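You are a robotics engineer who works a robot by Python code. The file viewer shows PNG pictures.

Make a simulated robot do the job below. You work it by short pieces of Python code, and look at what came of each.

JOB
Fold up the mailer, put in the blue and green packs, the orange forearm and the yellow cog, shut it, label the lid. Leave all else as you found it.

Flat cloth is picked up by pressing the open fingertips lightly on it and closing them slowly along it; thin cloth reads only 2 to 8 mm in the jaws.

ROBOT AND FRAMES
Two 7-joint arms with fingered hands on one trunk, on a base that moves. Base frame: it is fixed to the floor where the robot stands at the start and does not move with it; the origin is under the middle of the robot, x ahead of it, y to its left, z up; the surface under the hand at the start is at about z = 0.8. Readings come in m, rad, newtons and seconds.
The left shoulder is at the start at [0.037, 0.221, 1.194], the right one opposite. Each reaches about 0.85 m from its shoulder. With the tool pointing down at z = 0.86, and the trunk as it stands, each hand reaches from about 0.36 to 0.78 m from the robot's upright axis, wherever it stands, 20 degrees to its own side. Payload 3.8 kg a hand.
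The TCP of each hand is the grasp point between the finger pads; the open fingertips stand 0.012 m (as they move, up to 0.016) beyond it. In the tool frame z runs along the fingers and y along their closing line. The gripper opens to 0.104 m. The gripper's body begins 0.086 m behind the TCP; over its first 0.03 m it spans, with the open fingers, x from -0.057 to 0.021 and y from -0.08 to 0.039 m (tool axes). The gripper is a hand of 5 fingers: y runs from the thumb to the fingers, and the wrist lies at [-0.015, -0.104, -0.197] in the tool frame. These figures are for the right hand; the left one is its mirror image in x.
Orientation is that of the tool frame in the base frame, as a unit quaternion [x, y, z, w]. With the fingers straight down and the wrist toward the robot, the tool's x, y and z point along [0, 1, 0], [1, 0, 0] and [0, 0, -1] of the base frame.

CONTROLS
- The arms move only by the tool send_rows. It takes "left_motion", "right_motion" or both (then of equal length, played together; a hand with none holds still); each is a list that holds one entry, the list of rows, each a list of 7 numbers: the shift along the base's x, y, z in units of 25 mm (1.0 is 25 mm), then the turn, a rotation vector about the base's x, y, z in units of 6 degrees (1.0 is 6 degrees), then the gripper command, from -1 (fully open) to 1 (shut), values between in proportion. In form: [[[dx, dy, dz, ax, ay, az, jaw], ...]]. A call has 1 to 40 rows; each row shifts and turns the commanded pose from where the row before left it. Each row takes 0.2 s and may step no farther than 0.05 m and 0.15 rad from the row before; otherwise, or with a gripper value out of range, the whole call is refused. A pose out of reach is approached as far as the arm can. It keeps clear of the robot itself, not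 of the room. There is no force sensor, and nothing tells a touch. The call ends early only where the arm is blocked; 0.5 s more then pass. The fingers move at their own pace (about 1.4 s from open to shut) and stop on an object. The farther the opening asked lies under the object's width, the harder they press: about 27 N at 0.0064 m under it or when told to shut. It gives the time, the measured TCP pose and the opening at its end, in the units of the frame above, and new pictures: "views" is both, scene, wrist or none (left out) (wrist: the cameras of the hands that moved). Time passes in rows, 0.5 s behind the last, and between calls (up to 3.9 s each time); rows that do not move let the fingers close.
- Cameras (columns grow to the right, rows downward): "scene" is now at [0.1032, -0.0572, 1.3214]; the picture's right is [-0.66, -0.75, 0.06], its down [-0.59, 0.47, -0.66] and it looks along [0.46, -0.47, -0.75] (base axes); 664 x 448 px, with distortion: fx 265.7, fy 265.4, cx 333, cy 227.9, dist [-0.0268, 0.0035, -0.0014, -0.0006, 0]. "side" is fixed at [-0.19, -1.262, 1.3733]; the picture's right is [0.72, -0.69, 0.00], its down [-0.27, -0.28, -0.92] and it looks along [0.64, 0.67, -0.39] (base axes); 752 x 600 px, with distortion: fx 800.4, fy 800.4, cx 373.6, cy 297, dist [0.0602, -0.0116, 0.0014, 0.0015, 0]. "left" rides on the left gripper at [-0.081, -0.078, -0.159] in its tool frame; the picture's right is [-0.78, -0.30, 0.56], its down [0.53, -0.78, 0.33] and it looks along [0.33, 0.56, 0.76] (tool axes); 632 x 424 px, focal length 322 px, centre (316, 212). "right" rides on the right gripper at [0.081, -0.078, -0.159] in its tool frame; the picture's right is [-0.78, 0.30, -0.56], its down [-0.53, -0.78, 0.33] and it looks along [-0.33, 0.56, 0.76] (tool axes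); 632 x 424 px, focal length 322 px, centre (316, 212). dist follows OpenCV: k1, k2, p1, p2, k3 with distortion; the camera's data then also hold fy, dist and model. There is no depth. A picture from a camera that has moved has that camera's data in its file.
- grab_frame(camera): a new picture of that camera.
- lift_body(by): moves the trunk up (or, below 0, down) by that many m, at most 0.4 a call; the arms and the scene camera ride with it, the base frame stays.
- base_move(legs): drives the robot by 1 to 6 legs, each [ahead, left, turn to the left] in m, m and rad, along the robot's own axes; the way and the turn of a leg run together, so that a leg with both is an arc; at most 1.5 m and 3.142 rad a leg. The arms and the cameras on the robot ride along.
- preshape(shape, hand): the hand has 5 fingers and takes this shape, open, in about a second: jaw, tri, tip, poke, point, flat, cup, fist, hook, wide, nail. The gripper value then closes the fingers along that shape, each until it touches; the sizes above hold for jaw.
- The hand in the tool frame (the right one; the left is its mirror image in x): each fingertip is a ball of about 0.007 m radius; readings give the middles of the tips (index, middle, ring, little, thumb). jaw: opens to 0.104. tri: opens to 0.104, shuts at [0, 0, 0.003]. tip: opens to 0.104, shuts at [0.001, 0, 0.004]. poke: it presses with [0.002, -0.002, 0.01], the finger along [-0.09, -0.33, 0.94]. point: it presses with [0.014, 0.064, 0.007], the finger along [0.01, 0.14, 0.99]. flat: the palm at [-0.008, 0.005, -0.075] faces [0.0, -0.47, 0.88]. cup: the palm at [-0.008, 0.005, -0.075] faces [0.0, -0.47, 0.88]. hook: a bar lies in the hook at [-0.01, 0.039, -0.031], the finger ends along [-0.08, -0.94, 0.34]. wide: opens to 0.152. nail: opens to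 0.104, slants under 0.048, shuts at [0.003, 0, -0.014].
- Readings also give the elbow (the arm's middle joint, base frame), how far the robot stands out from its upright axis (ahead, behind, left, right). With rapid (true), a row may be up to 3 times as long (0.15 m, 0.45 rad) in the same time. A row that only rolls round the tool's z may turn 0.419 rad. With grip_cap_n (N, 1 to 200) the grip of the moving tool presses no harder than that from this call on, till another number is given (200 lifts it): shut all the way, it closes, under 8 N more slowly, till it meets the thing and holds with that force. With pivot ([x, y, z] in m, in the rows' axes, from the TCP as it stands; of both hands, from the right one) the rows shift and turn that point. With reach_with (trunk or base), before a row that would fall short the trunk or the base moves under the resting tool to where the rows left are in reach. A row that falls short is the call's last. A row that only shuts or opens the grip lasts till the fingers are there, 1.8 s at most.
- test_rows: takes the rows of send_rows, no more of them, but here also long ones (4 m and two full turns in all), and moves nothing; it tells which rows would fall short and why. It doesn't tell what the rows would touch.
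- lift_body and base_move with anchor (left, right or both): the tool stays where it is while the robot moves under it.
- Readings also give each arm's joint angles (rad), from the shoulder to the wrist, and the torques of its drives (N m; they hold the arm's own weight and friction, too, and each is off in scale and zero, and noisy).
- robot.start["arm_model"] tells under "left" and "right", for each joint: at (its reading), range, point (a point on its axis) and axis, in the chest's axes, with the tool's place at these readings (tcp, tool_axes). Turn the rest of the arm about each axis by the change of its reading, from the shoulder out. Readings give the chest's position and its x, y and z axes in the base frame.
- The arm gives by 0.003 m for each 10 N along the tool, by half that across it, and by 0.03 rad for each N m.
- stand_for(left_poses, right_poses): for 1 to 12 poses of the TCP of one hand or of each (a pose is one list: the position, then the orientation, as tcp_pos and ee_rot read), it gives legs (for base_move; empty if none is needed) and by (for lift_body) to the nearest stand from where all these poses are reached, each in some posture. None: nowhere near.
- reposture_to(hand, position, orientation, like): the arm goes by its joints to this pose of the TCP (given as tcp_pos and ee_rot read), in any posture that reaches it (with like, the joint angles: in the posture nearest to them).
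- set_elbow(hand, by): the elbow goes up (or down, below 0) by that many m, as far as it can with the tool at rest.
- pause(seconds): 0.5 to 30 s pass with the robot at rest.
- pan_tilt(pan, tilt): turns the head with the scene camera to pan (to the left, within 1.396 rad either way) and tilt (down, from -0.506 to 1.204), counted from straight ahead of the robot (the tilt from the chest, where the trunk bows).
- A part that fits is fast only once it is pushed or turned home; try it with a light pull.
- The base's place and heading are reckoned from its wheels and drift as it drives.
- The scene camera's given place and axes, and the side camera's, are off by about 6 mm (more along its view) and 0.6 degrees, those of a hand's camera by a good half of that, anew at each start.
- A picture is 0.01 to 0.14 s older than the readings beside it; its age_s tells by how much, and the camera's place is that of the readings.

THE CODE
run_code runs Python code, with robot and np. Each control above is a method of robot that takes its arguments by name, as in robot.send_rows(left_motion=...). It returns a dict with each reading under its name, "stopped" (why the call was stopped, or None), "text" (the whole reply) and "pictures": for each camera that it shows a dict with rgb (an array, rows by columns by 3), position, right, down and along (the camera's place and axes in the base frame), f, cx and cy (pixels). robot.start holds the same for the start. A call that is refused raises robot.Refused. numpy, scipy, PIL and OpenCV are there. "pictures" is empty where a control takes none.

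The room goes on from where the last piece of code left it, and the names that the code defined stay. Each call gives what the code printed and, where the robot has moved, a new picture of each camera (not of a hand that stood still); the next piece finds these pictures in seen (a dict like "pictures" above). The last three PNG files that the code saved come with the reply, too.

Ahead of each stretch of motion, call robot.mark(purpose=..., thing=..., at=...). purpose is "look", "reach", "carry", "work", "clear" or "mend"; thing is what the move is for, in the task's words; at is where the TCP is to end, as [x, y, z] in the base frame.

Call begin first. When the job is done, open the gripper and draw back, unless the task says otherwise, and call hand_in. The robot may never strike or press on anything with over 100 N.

Request:
begin()

```text
The code runs in /workdir/runs/start0.
time: 0.0
left_tcp_pos: [0.4305, -0.0234, 0.9228]
left_ee_rot: [0.707, 0.707, 0.001, 0.0]
left_grip_width: 0.1034
left_shape: jaw
left_fingertips: [[-0.0063, 0.058, 0.003], [0.0111, 0.059, 0.0036], [0.0282, 0.0603, -0.0002], [0.0436, 0.0574, -0.0191], [0.0002, -0.0586, 0.0022]]
left_joint angles: [0.733, 0.243, -0.979, 2.04, 0.134, -1.831, 1.028]
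left_joint torques: [11.14, -2.23, 5.23, 5.14, -0.51, 0.53, 0.15]
left_elbow: [0.2257, 0.2679, 0.9719]
right_tcp_pos: [0.3306, -0.4106, 0.9715]
right_ee_rot: [0.707, 0.707, 0.0, 0.0]
right_grip_width: 0.1033
right_shape: jaw
right_fingertips: [[0.0069, 0.058, 0.0029], [-0.0112, 0.0587, 0.0041], [-0.0281, 0.0601, 0.0006], [-0.0434, 0.0563, -0.0189], [0.0005, -0.0589, 0.0024]]
right_joint angles: [0.311, 2.506, -0.848, 2.409, 1.246, -0.047, 0.887]
right_joint torques: [4.36, 9.71, 2.92, -2.74, 0.01, 0.64, 0.07]
right_elbow: [0.0092, -0.4106, 1.4165]
trunk travel left (down, up): [-0.269, 0.187]
robot x, y, heading: [-0.0029, -0.0033, 0.001]
stands out: [0.506, 0.316, 0.338, 0.478]
chest position: [-0.0031, 0.0002, 1.1982]
chest axes: [[0.9956, 0.0, -0.0934], [0.0, 1.0, 0.0001], [0.0934, -0.0001, 0.9956]]
head pan, tilt: [-0.73, 0.782]
at 0 s; pictures: scene, right, left, side
```

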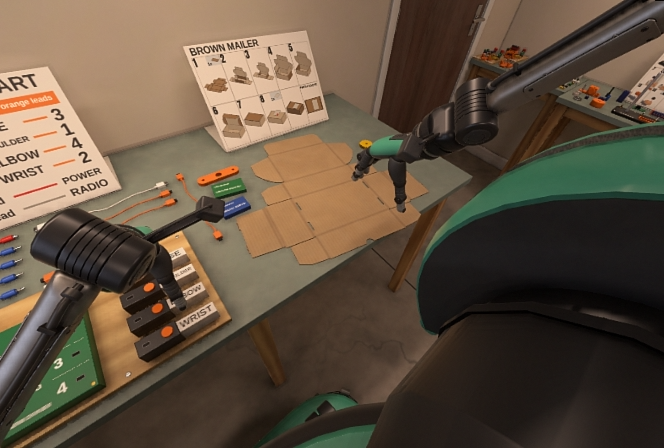

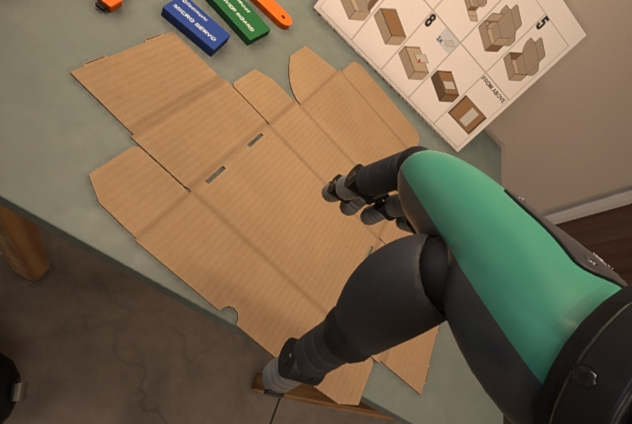

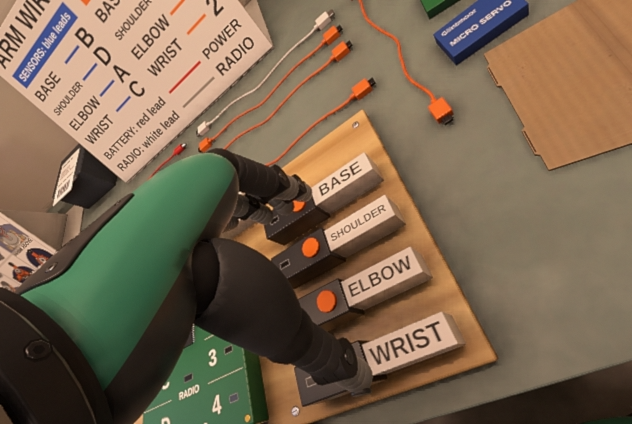

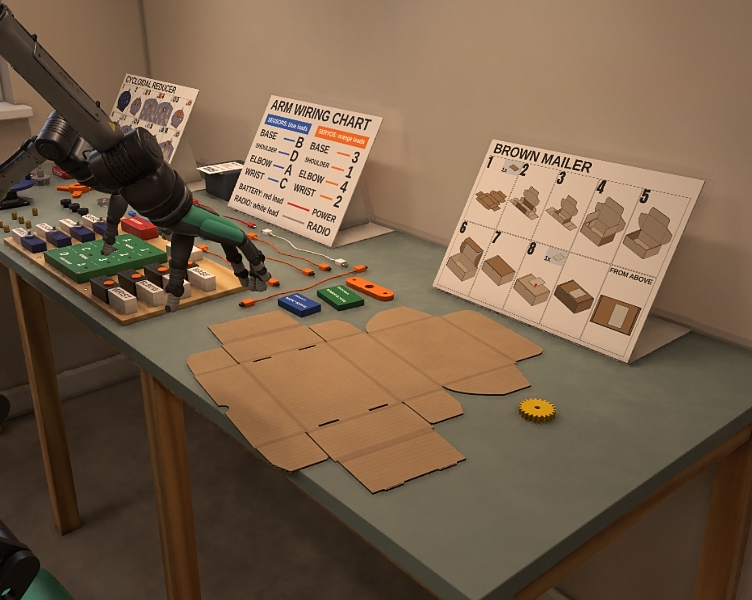

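```python
from PIL import Image
import cv2, json
S=robot.start
print(S.keys())
for k,v in S['pictures'].items():
    print(k,{a:(b if a!='rgb' else b.shape) for a,b in v.items()})
def crop(p,box,s,name):
    im=Image.fromarray(p['rgb'] if isinstance(p,dict) else p).crop(box)
    im=im.resize((int(im.width*s),int(im.height*s)),Image.LANCZOS); im.save(name)
crop(S['pictures']['side'],(420,130,720,370),4,'a.png')
crop(S['pictures']['side'],(170,270,580,510),3,'b.png')
crop(S['pictures']['scene'],(170,20,450,280),4,'c.png')
print(S['arm_model'])
print(S['text'])
```

```text
dict_keys(['stopped', 'text', 'time', 'left_tcp_pos', 'left_ee_rot', 'left_grip_width', 'left_shape', 'left_fingertips', 'left_joint angles', 'left_joint torques', 'left_elbow', 'right_tcp_pos', 'right_ee_rot', 'right_grip_width', 'right_shape', 'right_fingertips', 'right_joint angles', 'right_joint torques', 'right_elbow', 'trunk travel left (down, up)', 'robot x, y, heading', 'stands out', 'chest position', 'chest axes', 'head pan, tilt', 'pictures', 'arm_model'])
scene {'position': array([ 0.1032, -0.0572,  1.3214]), 'right': array([-0.663 , -0.7461,  0.0622]), 'down': array([-0.5893,  0.4689, -0.6579]), 'along': array([ 0.4617, -0.4728, -0.7505]), 'f': 265.7, 'cx': 333.0, 'cy': 227.9, 'fy': 265.4, 'dist': array([-0.0268,  0.0035, -0.0014, -0.0006,  0.    ]), 'model': 'radial', 'age_s': 0.029, 'rgb': (448, 664, 3)}
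right {'position': array([ 0.252 , -0.3291,  1.129 ]), 'right': array([ 0.2964, -0.7765,  0.556 ]), 'down': array([-0.7765, -0.5349, -0.3331]), 'along': array([ 0.556 , -0.3331, -0.7615]), 'f': 322.2, 'cx': 316.0, 'cy': 212.0, 'age_s': 0.03, 'rgb': (424, 632, 3)}
left {'position': array([ 0.3507, -0.1047,  1.081 ]), 'right': array([-0.2953, -0.7767, -0.5565]), 'down': array([-0.7771,  0.534 , -0.3329]), 'along': array([ 0.5557,  0.3341, -0.7612]), 'f': 322.2, 'cx': 316.0, 'cy': 212.0, 'age_s': 0.021, 'rgb': (424, 632, 3)}
side {'position': array([-0.19  , -1.262 ,  1.3733]), 'right': array([ 0.7234, -0.6904,  0.    ]), 'down': array([-0.269 , -0.2819, -0.9209]), 'along': array([ 0.6358,  0.6662, -0.3897]), 'f': 800.4, 'cx': 373.6, 'cy': 297.0, 'fy': 800.4, 'dist': array([ 0.0602, -0.0116,  0.0014,  0.0015,  0.    ]), 'model': 'radial', 'age_s': 0.048, 'rgb': (600, 752, 3)}
{'left': {'at': [0.73234, 0.24312, -0.97861, 2.04046, 0.13369, -1.83155, 1.02748], 'range': [[-1.15192, 2.96706], [-0.40143, 2.56563], [-2.56563, 2.56563], [0.03491, 2.51327], [-2.86234, 2.86234], [-2.00713, 2.00713], [-3.00197, 3.00197]], 'point': [[0.0398, 0.1522, 0.0002], [0.0398, 0.2212, 0.0002], [0.0967, 0.2423, -0.063], [0.2456, 0.2677, -0.2039], [0.2905, 0.1764, -0.1646], [0.3341, -0.008, -0.047], [0.3712, -0.008, -0.0876]], 'axis': [[0.0, -1.0, 0.0001], [0.7435, 0.0001, 0.6688], [-0.6491, -0.2407, 0.7216], [-0.527, -0.5418, -0.6548], [-0.1954, 0.8271, -0.5271], [-0.6325, -0.517, -0.5767], [-0.6738, 0.0, 0.7389]], 'slides': [False, False, False, False, False, False, False], 'tcp': [0.4565, -0.023, -0.2336], 'tool_axes': [[0.0, 1.0, -0.0001], [0.9956, 0.0, 0.0934], [0.0934, -0.0001, -0.9956]]}, 'right': {'at': [0.31102, 2.50612, -0.84875, 2.40855, 1.24634, -0.04765, 0.88628], 'range': [[-1.15192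, 2.96706], [-0.40143, 2.56563], [-2.56563, 2.56563], [0.03491, 2.51327], [-2.86234, 2.86234], [-2.00713, 2.00713], [-3.00197, 3.00197]], 'point': [[0.0398, -0.152, 0.0003], [0.0398, -0.221, 0.0003], [0.0182, -0.273, 0.0674], [-0.0095, -0.4122, 0.2175], [0.0754, -0.4333, 0.1524], [0.2305, -0.4251, -0.0076], [0.2676, -0.4251, -0.0483]], 'axis': [[0.0, -1.0, 0.0001], [-0.952, 0.0, -0.3062], [-0.2464, -0.5935, 0.7662], [0.5943, 0.532, 0.6032], [0.6954, 0.0369, -0.7177], [0.5724, -0.6322, 0.5222], [0.6739, 0.0, -0.7388]], 'slides': [False, False, False, False, False, False, False], 'tcp': [0.353, -0.4101, -0.1942], 'tool_axes': [[-0.0001, 1.0, -0.0002], [0.9956, 0.0001, 0.0936], [0.0936, -0.0001, -0.9956]]}}
time: 0.0
left_tcp_pos: [0.4305, -0.0234, 0.9228]
left_ee_rot: [0.707, 0.707, 0.001, 0.0]
left_grip_width: 0.1034
left_shape: jaw
left_fingertips: [[-0.0063, 0.058, 0.003], [0.0111, 0.059, 0.0036], [0.0282, 0.0603, -0.0002], [0.0436, 0.0574, -0.0191], [0.0002, -0.0586, 0.0022]]
left_joint angles: [0.733, 0.243, -0.979, 2.04, 0.134, -1.831, 1.028]
left_joint torques: [11.14, -2.23, 5.23, 5.14, -0.51, 0.53, 0.15]
left_elbow: [0.2257, 0.2679, 0.9719]
right_tcp_pos: [0.3306, -0.4106, 0.9715]
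right_ee_rot: [0.707, 0.707, 0.0, 0.0]
right_grip_width: 0.1033
right_shape: jaw
right_fingertips: [[0.0069, 0.058, 0.0029], [-0.0112, 0.0587, 0.0041], [-0.0281, 0.0601, 0.0006], [-0.0434, 0.0563, -0.0189], [0.0005, -0.0589, 0.0024]]
right_joint angles: [0.311, 2.506, -0.848, 2.409, 1.246, -0.047, 0.887]
right_joint torques: [4.36, 9.71, 2.92, -2.74, 0.01, 0.64, 0.07]
right_elbow: [0.0092, -0.4106, 1.4165]
trunk travel left (down, up): [-0.269, 0.187]
robot x, y, heading: [-0.0029, -0.0033, 0.001]
stands out: [0.506, 0.316, 0.338, 0.478]
chest position: [-0.0031, 0.0002, 1.1982]
chest axes: [[0.9956, 0.0, -0.0934], [0.0, 1.0, 0.0001], [0.0934, -0.0001, 0.9956]]
head pan, tilt: [-0.73, 0.782]
at 0 s; pictures: a.png, b.png, c.png
```

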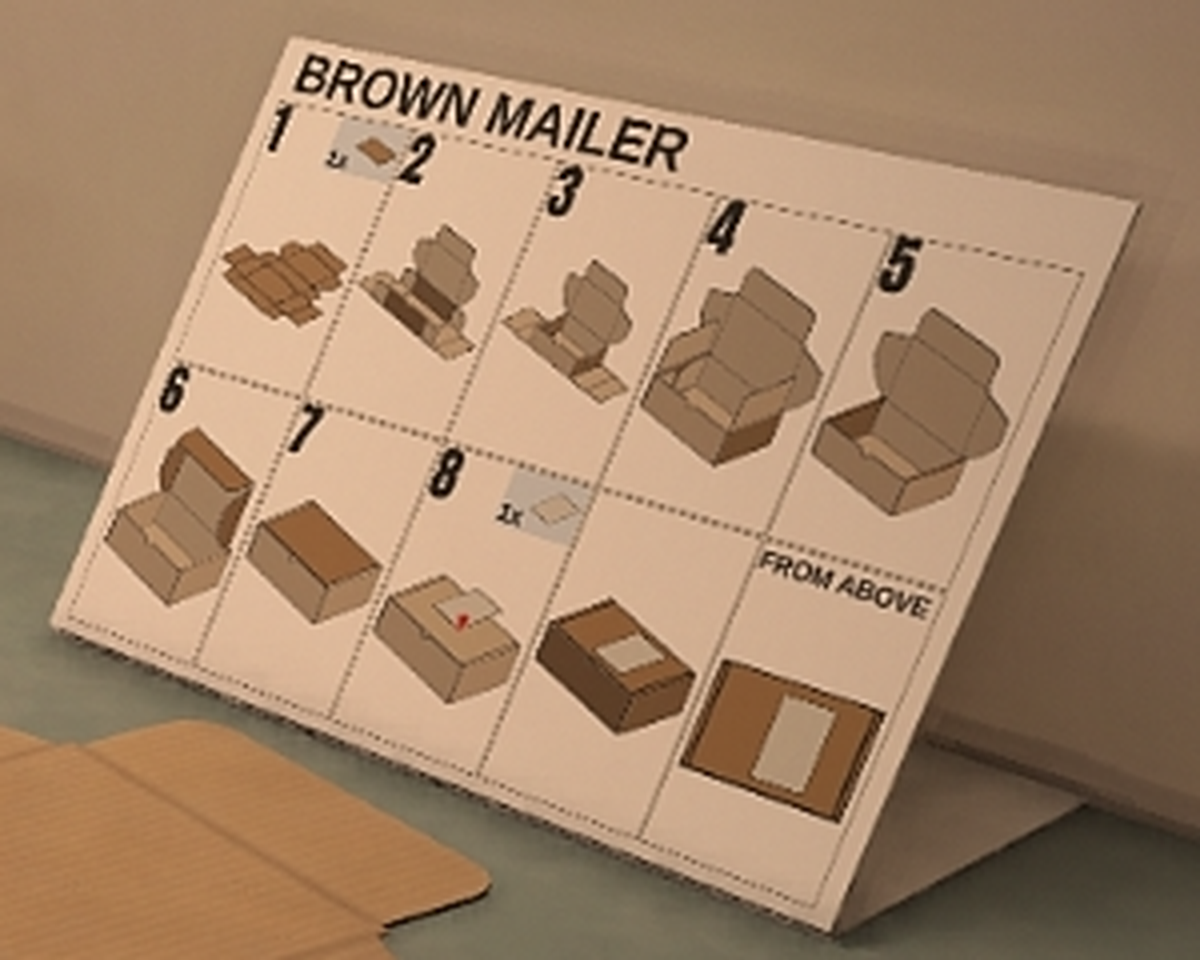

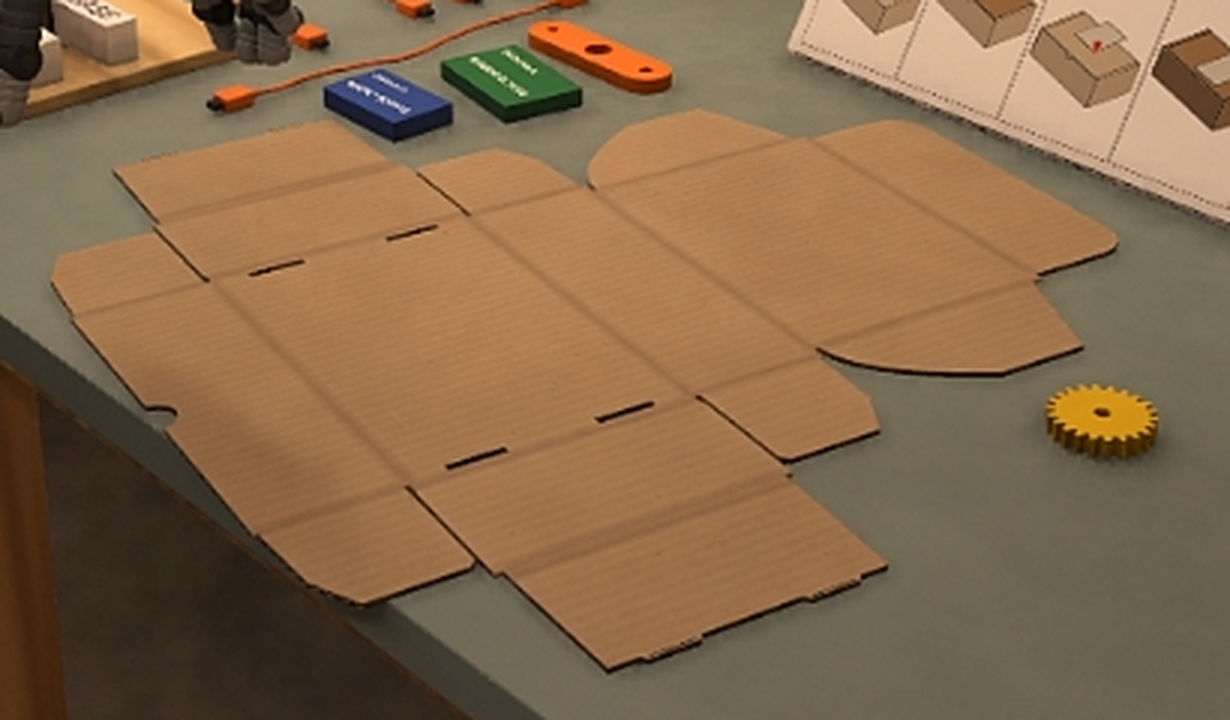

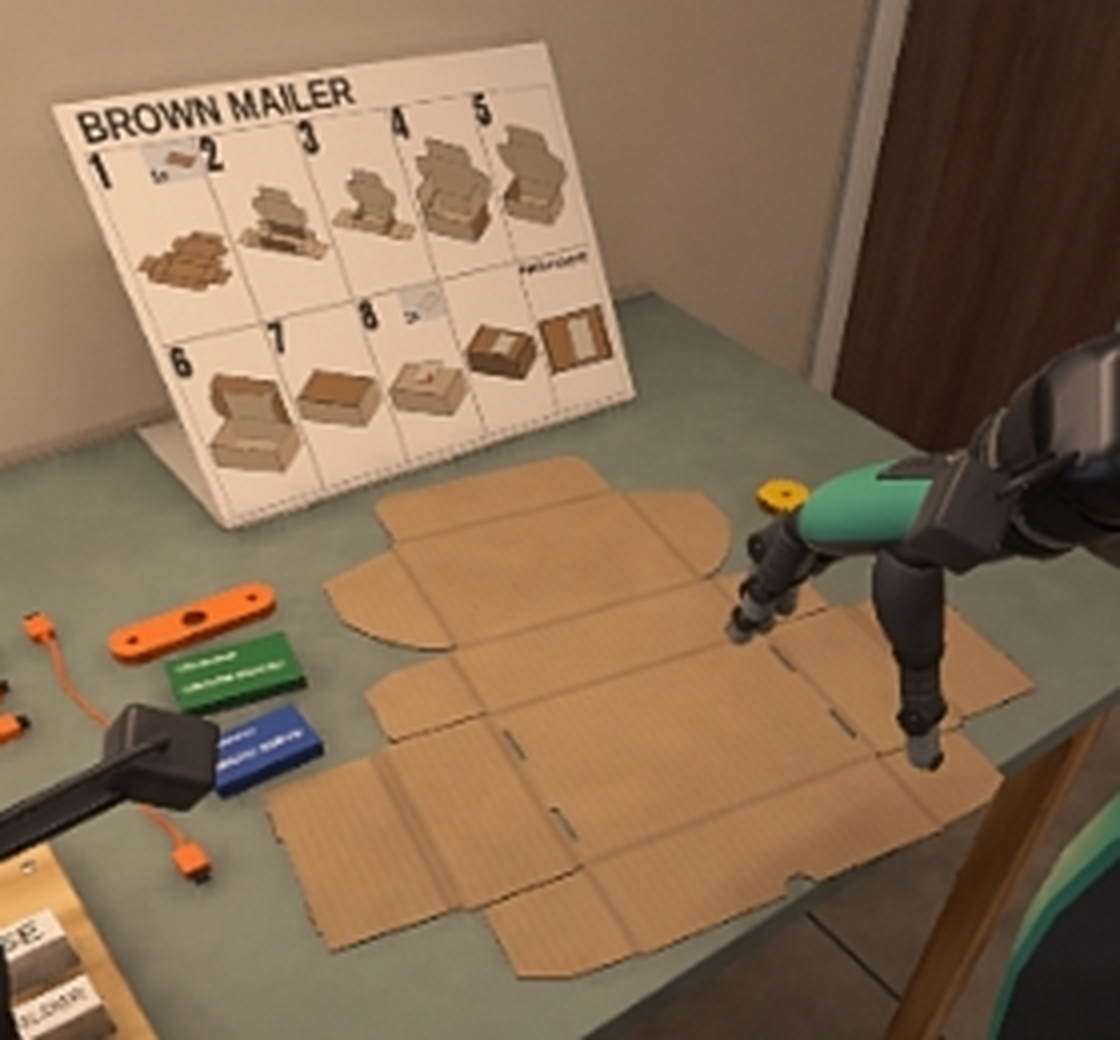

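```python
crop(S['pictures']['side'],(150,130,300,230),7,'a.png')
crop(S['pictures']['left'],(0,110,200,290),5,'b.png')
crop(S['pictures']['right'],(300,0,600,170),4,'c.png')
```

```text
at 0 s; pictures: a.png, b.png, c.png
```

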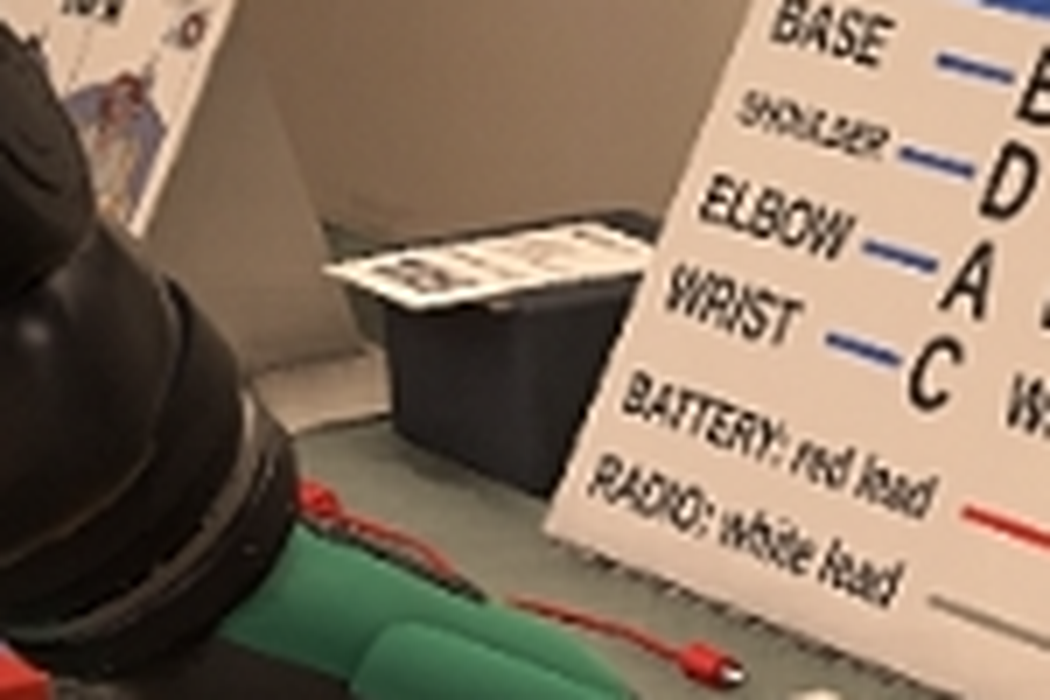

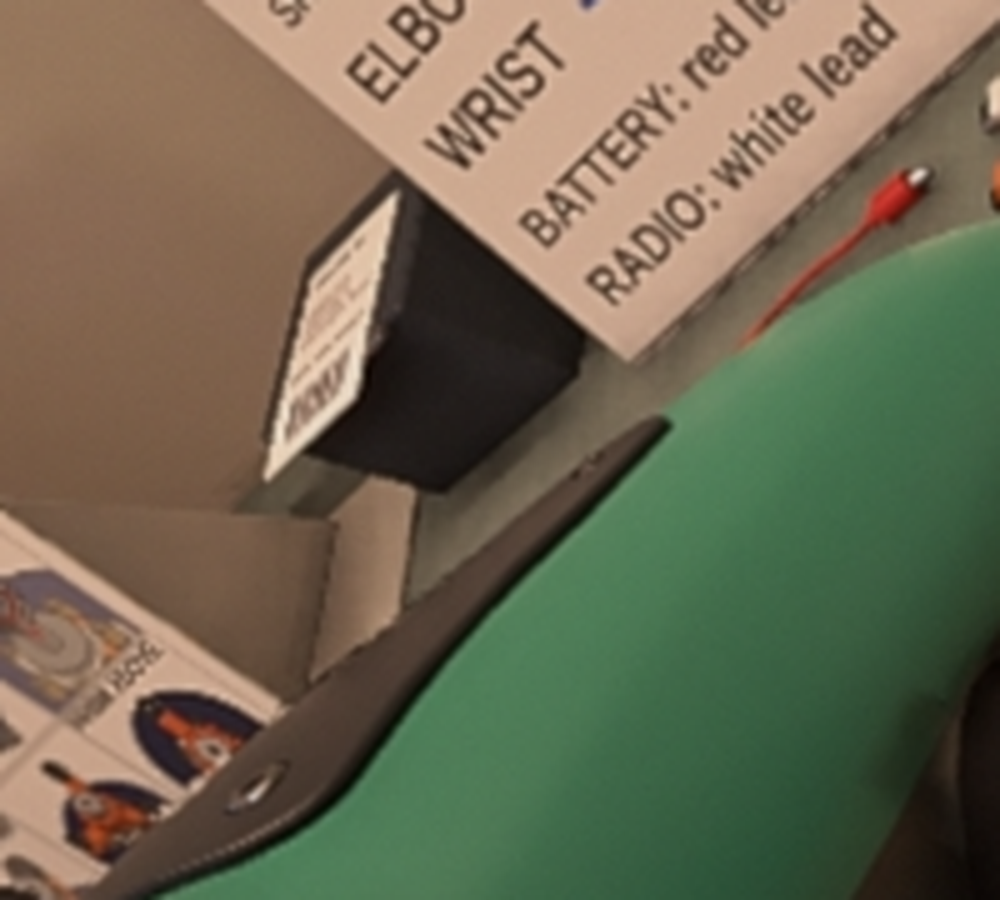

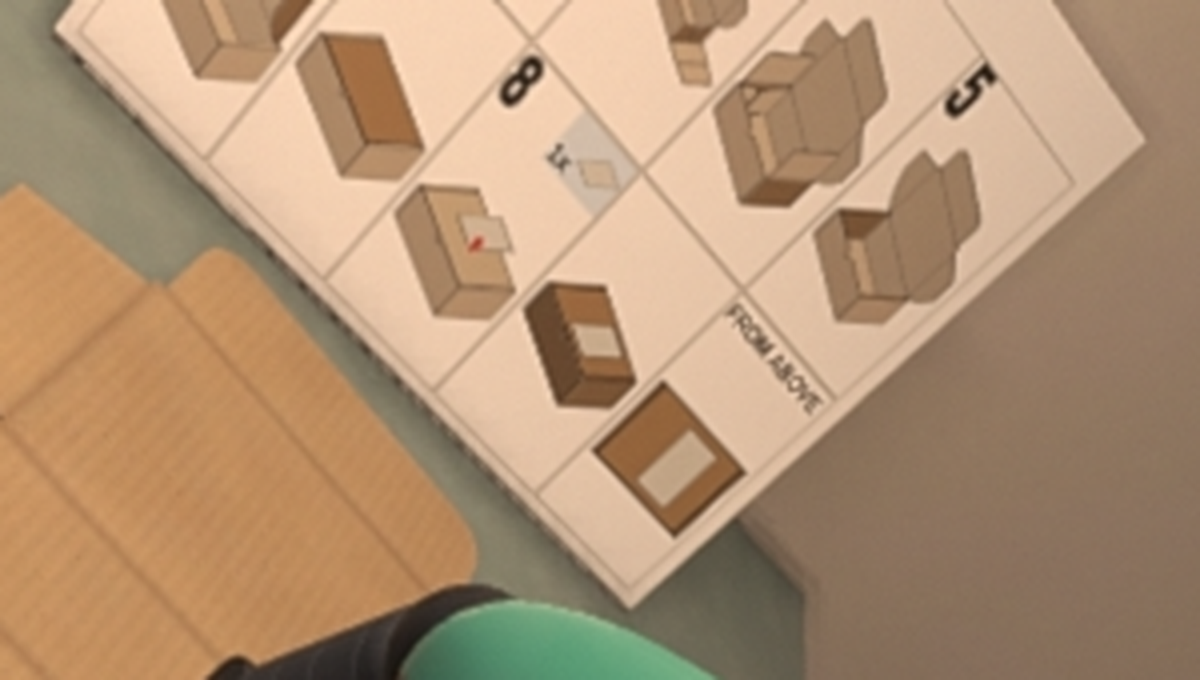

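```python
from scipy.spatial.transform import Rotation as R
from scipy.optimize import least_squares
np.set_printoptions(precision=4,suppress=True,linewidth=160)
def Kof(c): return np.array([[c['f'],0,c['cx']],[0,c.get('fy',c['f']),c['cy']],[0,0,1.]])
def Rof(c):
    M=np.array([c['right'],c['down'],c['along']],float)
    u,s,vt=np.linalg.svd(M); return u@vt
def dof(c): return np.array(c.get('dist',np.zeros(5)),float)
def proj(c,P):
    P=np.asarray(P,float); sh=P.shape[:-1]; P=P.reshape(-1,3)
    Q=(P-np.array(c['position']))@Rof(c).T
    x=Q[:,0]/Q[:,2]; y=Q[:,1]/Q[:,2]; k1,k2,p1,p2,k3=dof(c); r2=x*x+y*y
    g=1+k1*r2+k2*r2**2+k3*r2**3
    xd=x*g+2*p1*x*y+p2*(r2+2*x*x); yd=y*g+p1*(r2+2*y*y)+2*p2*x*y
    uv=np.stack([c['f']*xd+c['cx'],c.get('fy',c['f'])*yd+c['cy']],-1)
    uv[Q[:,2]<=0.01]=-9999
    return uv.reshape(sh+(2,))
def ray(c,uv):
    n=cv2.undistortPoints(np.array([[uv]],float),Kof(c),dof(c))[0,0]
    d=Rof(c).T@np.array([n[0],n[1],1]); return np.array(c['position'],float),d/np.linalg.norm(d)
def onz(c,uv,z):
    o,d=ray(c,uv); return o+d*(z-o[2])/d[2]
def tri(*obs):
    A=np.zeros((3,3)); b=np.zeros(3)
    for c,uv in obs:
        o,d=ray(c,uv); M=np.eye(3)-np.outer(d,d); A+=M; b+=M@o
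    P=np.linalg.solve(A,b)
    return P,[float(np.round(np.linalg.norm(proj(c,P)-np.array(uv)),1)) for c,uv in obs]
def top(c,x0,x1,y0,y1,z,res=0.0006,name=None,grid=0.05):
    xs=np.arange(x1,x0,-res); ys=np.arange(y1,y0,-res)
    X,Y=np.meshgrid(xs,ys,indexing='ij')
    uv=proj(c,np.stack([X,Y,np.full_like(X,z)],-1)).astype(np.float32)
    im=cv2.remap(c['rgb'],uv[...,0],uv[...,1],cv2.INTER_CUBIC).copy()
    if grid:
        for x in np.arange(np.ceil(x0/grid)*grid,x1,grid):
            r=int((x1-x)/res); cv2.line(im,(0,r),(12,r),(255,255,0),1); cv2.putText(im,f'{x:.2f}',(14,r+4),0,0.4,(255,255,0),1)
            for y in np.arange(np.ceil(y0/grid)*grid,y1,grid):
                cv2.drawMarker(im,(int((y1-y)/res),r),(0,255,255),cv2.MARKER_CROSS,5,1)
        for y in np.arange(np.ceil(y0/grid)*grid,y1,grid):
            cc=int((y1-y)/res); cv2.putText(im,f'{y:.2f}',(cc-18,12),0,0.4,(255,255,0),1)
    if name: Image.fromarray(im).save(name)
    return im
P0=S['pictures']
# few corner correspondences
pts={'slot':[(P0['side'],(170+275/3,270+268/3)),(P0['scene'],(170+565/4,20+824/4)),(P0['right'],(215.5,175))],
'Lin_front':[(P0['side'],(170+113/3,270+171/3)),(P0['scene'],(170+331/4,20+950/4)),(P0['right'],(71,71)),(P0['left'],(549,169))],
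'Rin_front':[(P0['side'],(170+609/3,270+668/3)),(P0['scene'],(170+1035/4,20+686/4)),(P0['right'],(421,395))],
'cog':[(P0['side'],(170+1102/3,270+412/3)),(P0['scene'],(170+783/4,20+493/4))],
'label_corner':[(P0['side'],(150+430/7,130+307/7)),(P0['left'],(358/5,110+398/5))],
'label_corner2':[(P0['side'],(150+327/7,130+270/7)),(P0['left'],(268/5,110+480/5))]}
for k,v in pts.items(): print(k,tri(*v))
top(P0['side'],0.2,0.85,-0.9,-0.1,0.803,0.0007,'a.png')
top(P0['scene'],0.2,0.85,-0.9,-0.1,0.803,0.0007,'b.png')
top(P0['right'],0.2,0.85,-0.9,-0.1,0.803,0.0007,'c.png')
```

```text
slot (array([ 0.4543, -0.3403,  0.8027]), [3.8, 2.7, 1.0])
Lin_front (array([ 0.4624, -0.1766,  0.8019]), [4.4, 3.0, 2.7, 4.2])
Rin_front (array([ 0.3428, -0.7061,  0.8047]), [3.3, 1.8, 1.4])
cog (array([ 0.6328, -0.729 ,  0.814 ]), [5.9, 2.3])
label_corner (array([0.8976, 0.4768, 0.8692]), [1.7, 2.6])
label_corner2 (array([0.8869, 0.5279, 0.8762]), [2.0, 3.1])
at 0 s; pictures: a.png, b.png, c.png
```

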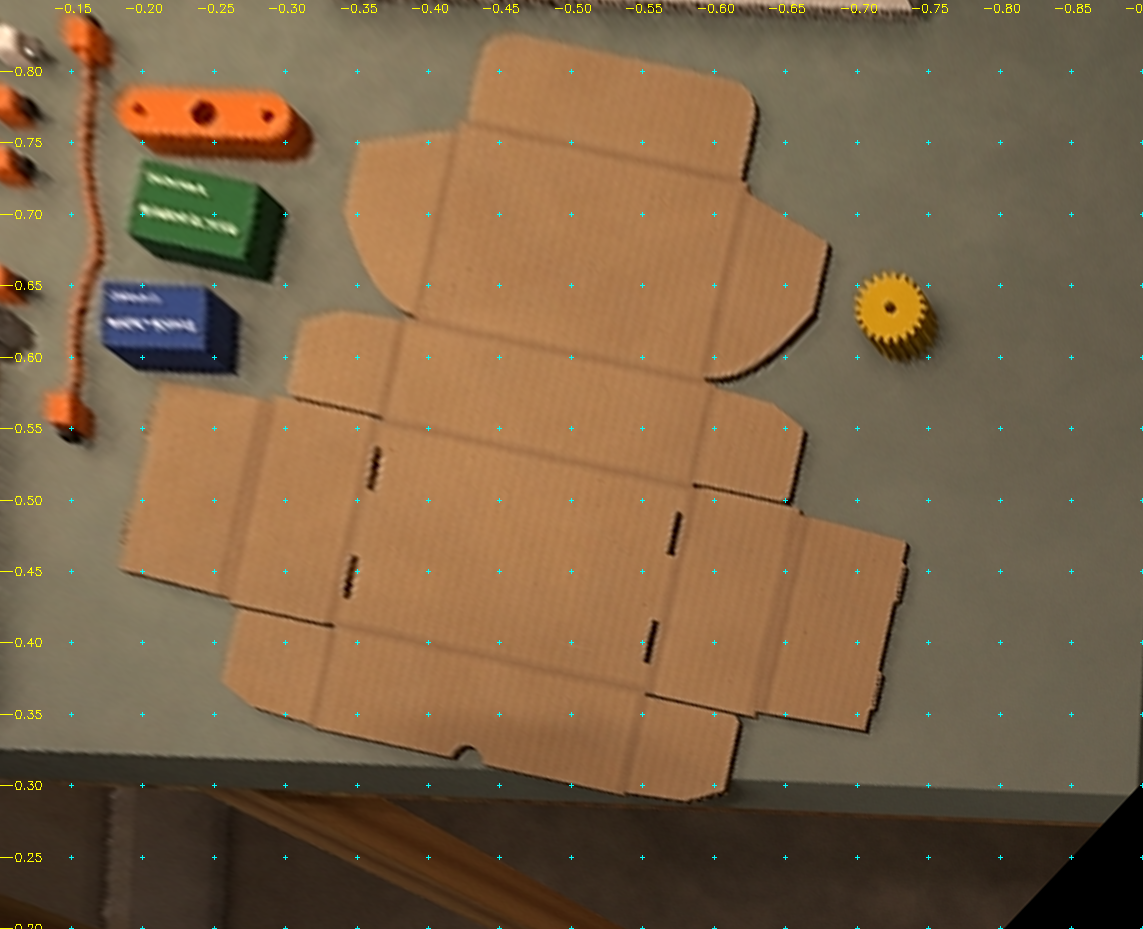

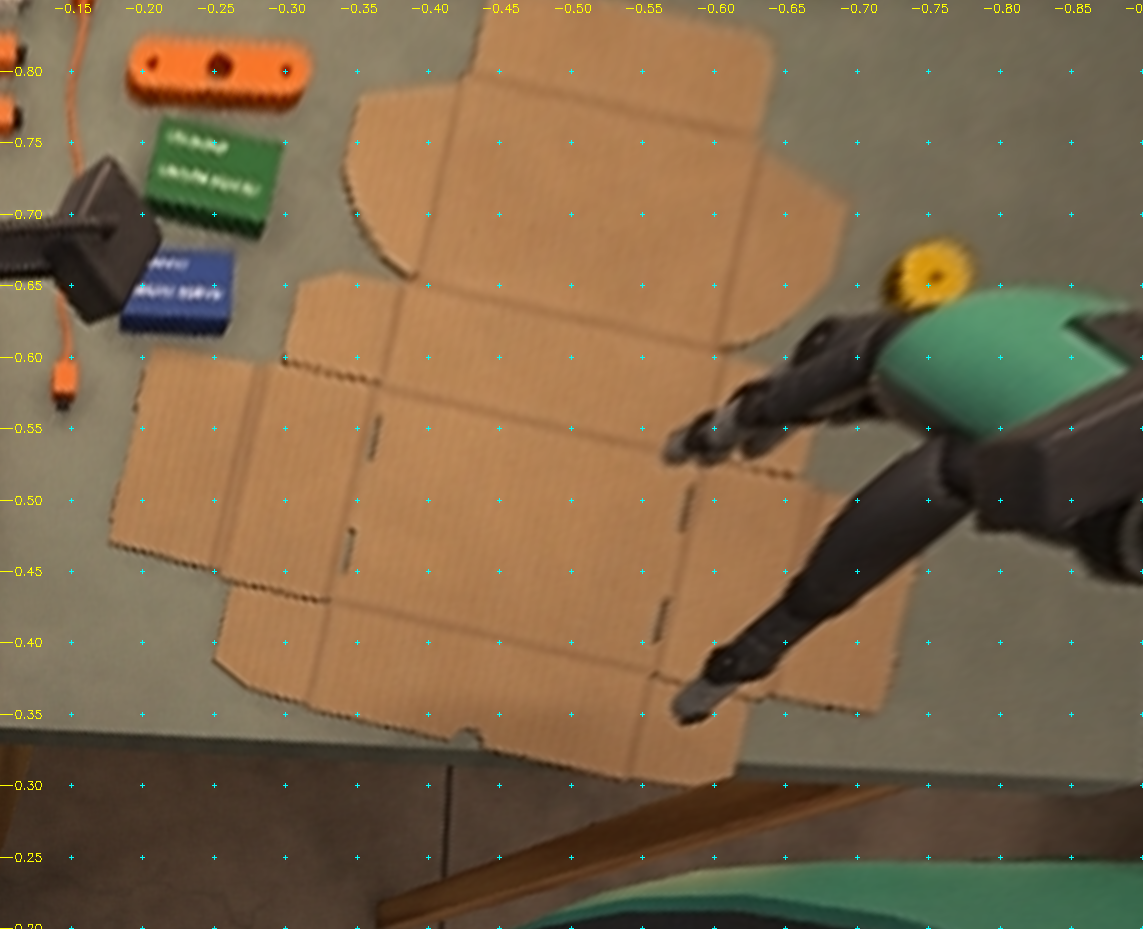

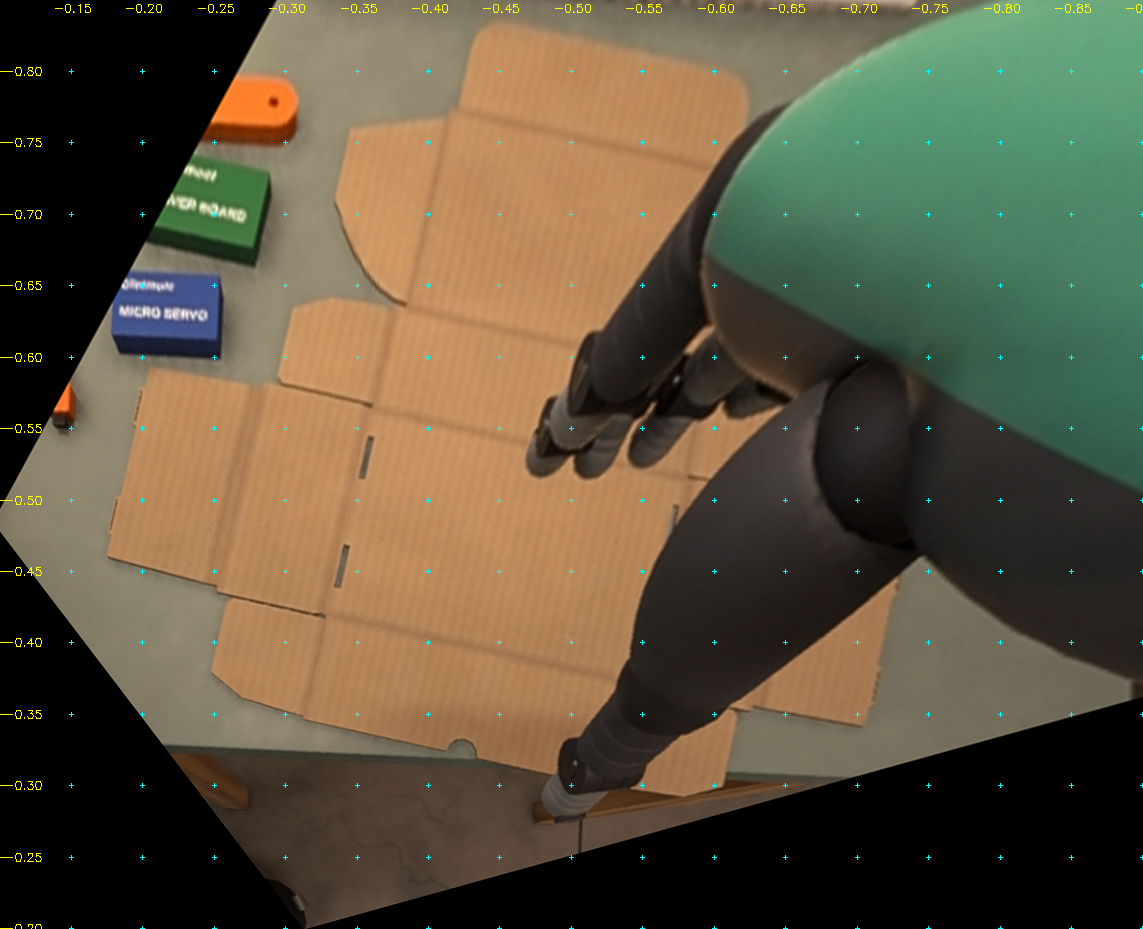

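```python
crop(S['pictures']['side'],(260,400,480,510),6,'a.png')
crop(S['pictures']['side'],(400,320,570,440),7,'b.png')
crop(S['pictures']['right'],(50,10,330,220),4.5,'c.png')
```

```text
at 0 s; pictures: a.png, b.png, c.png
```

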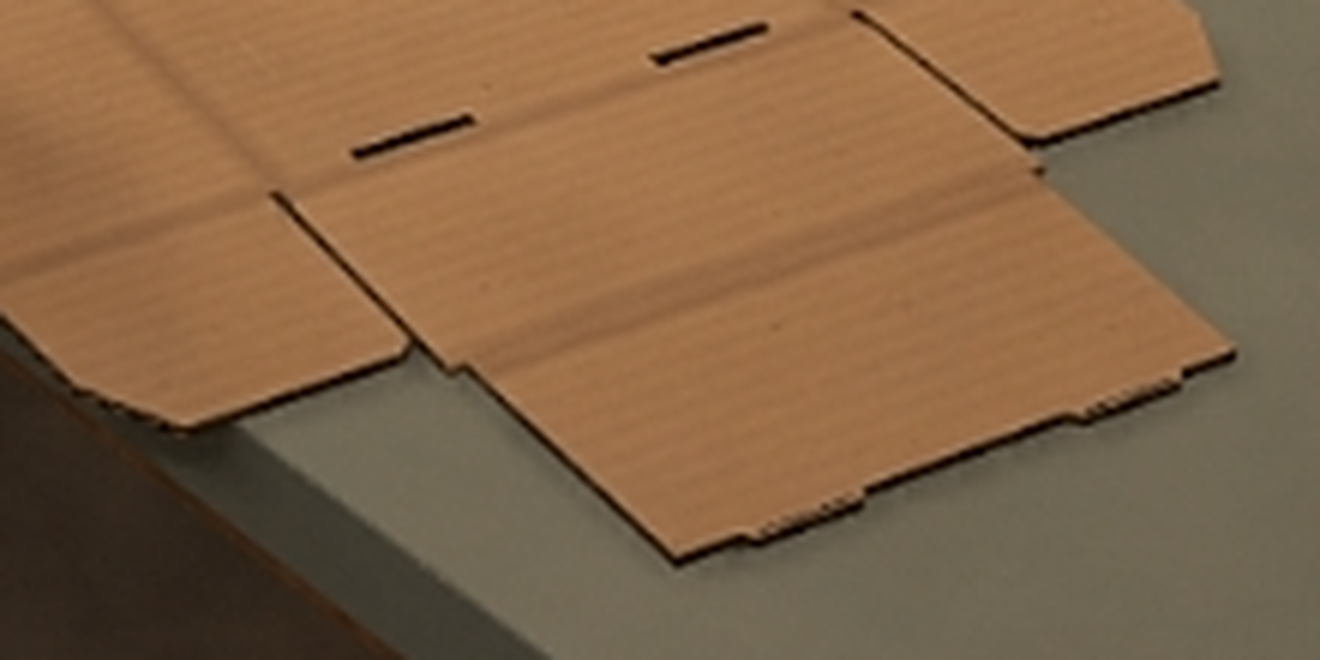

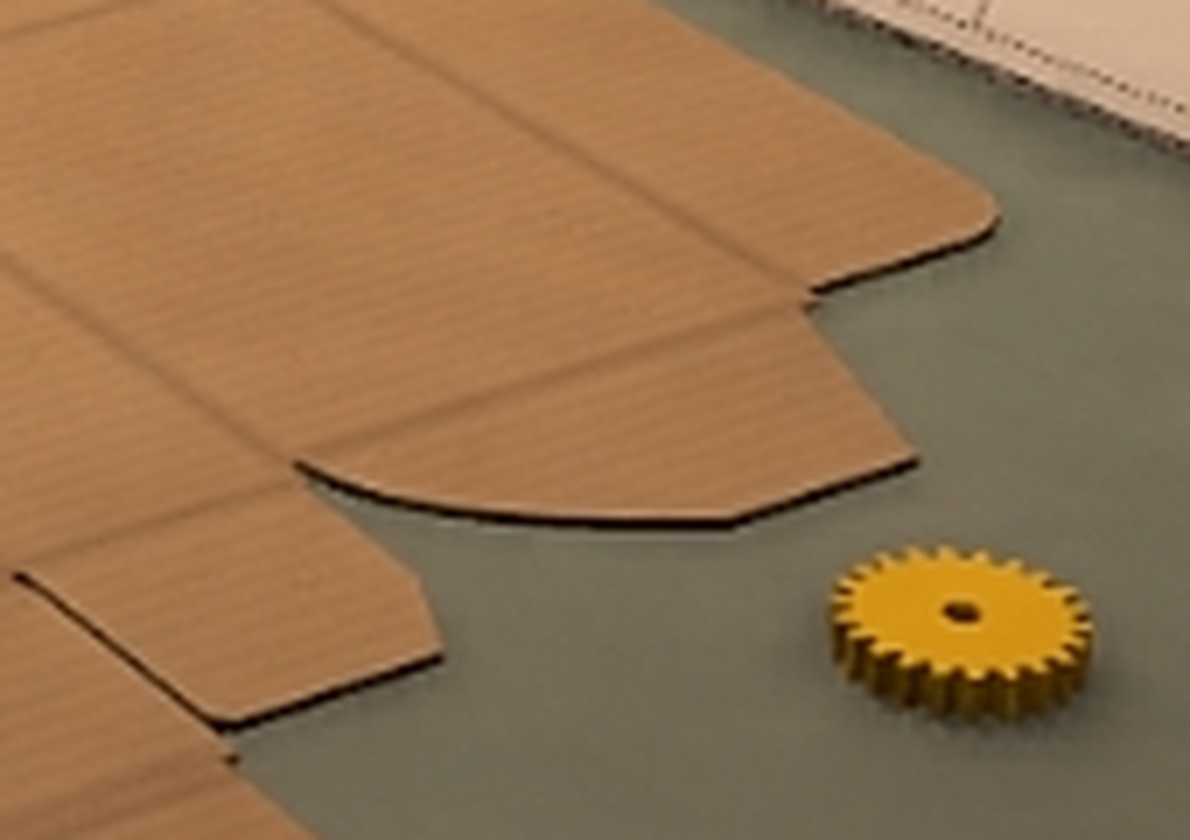

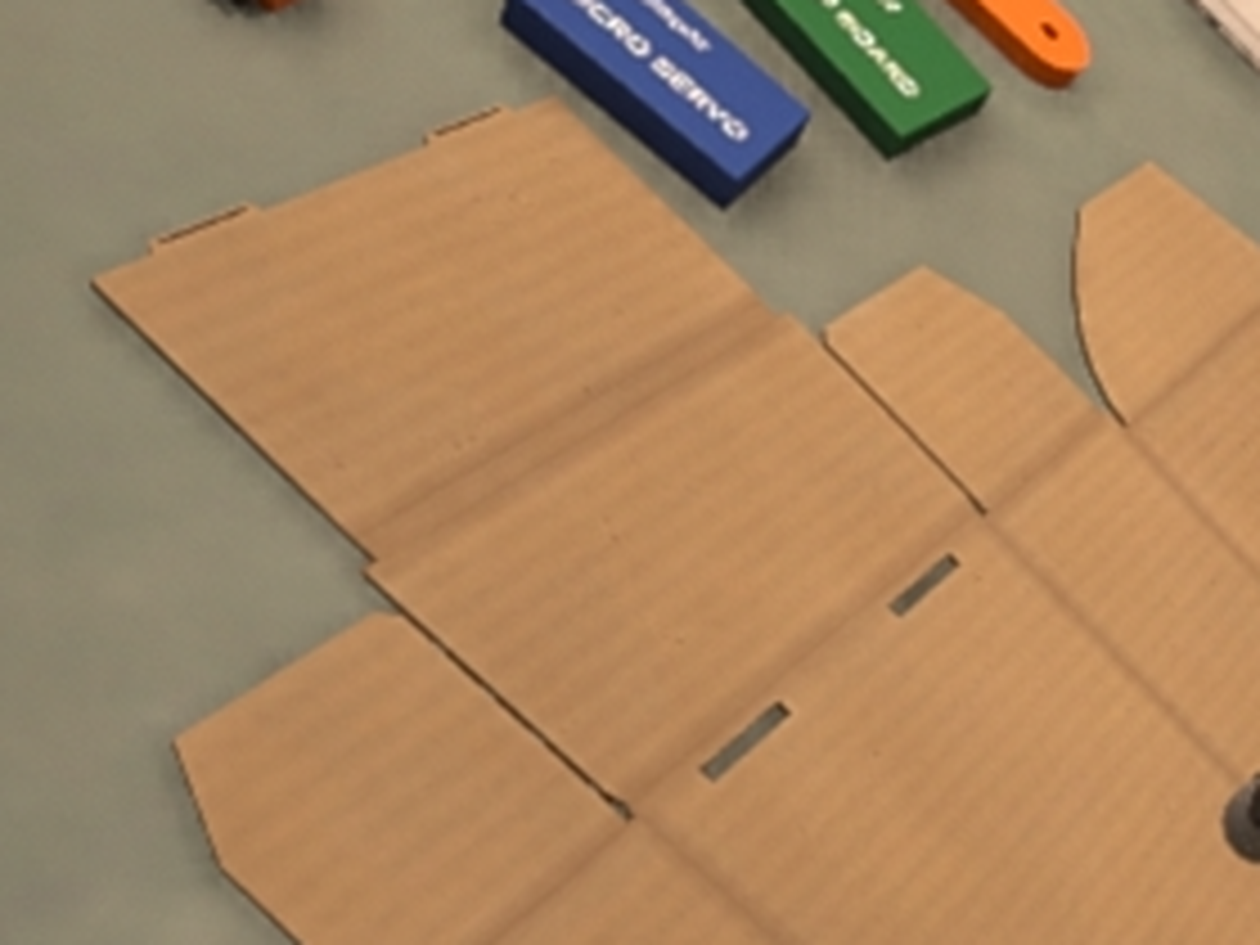

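```python
a=top(P0['side'],0.2,0.85,-0.9,-0.1,0.803,0.0007,grid=0)
c=top(P0['right'],0.2,0.85,-0.9,-0.1,0.803,0.0007,grid=0)
b=top(P0['scene'],0.2,0.85,-0.9,-0.1,0.803,0.0007,grid=0)
def hp(im):
    g=cv2.cvtColor(im,cv2.COLOR_RGB2GRAY).astype(np.float32)
    r=im[...,0].astype(np.float32)-im[...,2]
    return cv2.GaussianBlur(r,(0,0),1.5)
mask=np.zeros(a.shape[:2],np.uint8); cv2.fillPoly(mask,[np.array([(90,570),(140,350),(280,290),(330,110),(460,10),(740,50),(740,120),(560,350),(500,480),(620,520),(560,680),(500,760),(200,700)])],255)
H=np.eye(3,dtype=np.float32); H[0,2]=-8;H[1,2]=-12
cc,H=cv2.findTransformECC(hp(a),hp(c),H,cv2.MOTION_HOMOGRAPHY,(3,200,1e-7),mask,1)
cw=cv2.warpPerspective(c,H,(a.shape[1],a.shape[0]),flags=cv2.INTER_LINEAR+cv2.WARP_INVERSE_MAP)
o=np.stack([a[...,0],cw[...,0],cw[...,0]],-1); Image.fromarray(o).save('a.png')
mask=np.zeros(a.shape[:2],np.uint8); cv2.fillPoly(mask,[np.array([(90,570),(140,350),(280,290),(330,110),(460,5),(790,20),(850,200),(800,330),(640,440),(650,780),(200,700)])],255)
H2=np.eye(3,dtype=np.float32); H2[1,2]=-35
cc,H2=cv2.findTransformECC(hp(a),hp(b),H2,cv2.MOTION_HOMOGRAPHY,(3,300,1e-7),mask,1)
bw=cv2.warpPerspective(b,H2,(a.shape[1],a.shape[0]),flags=cv2.INTER_LINEAR+cv2.WARP_INVERSE_MAP)
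o=np.stack([a[...,0],bw[...,0],bw[...,0]],-1); Image.fromarray(o).save('b.png')
```

```text
at 0 s; pictures: a.png, b.png
```

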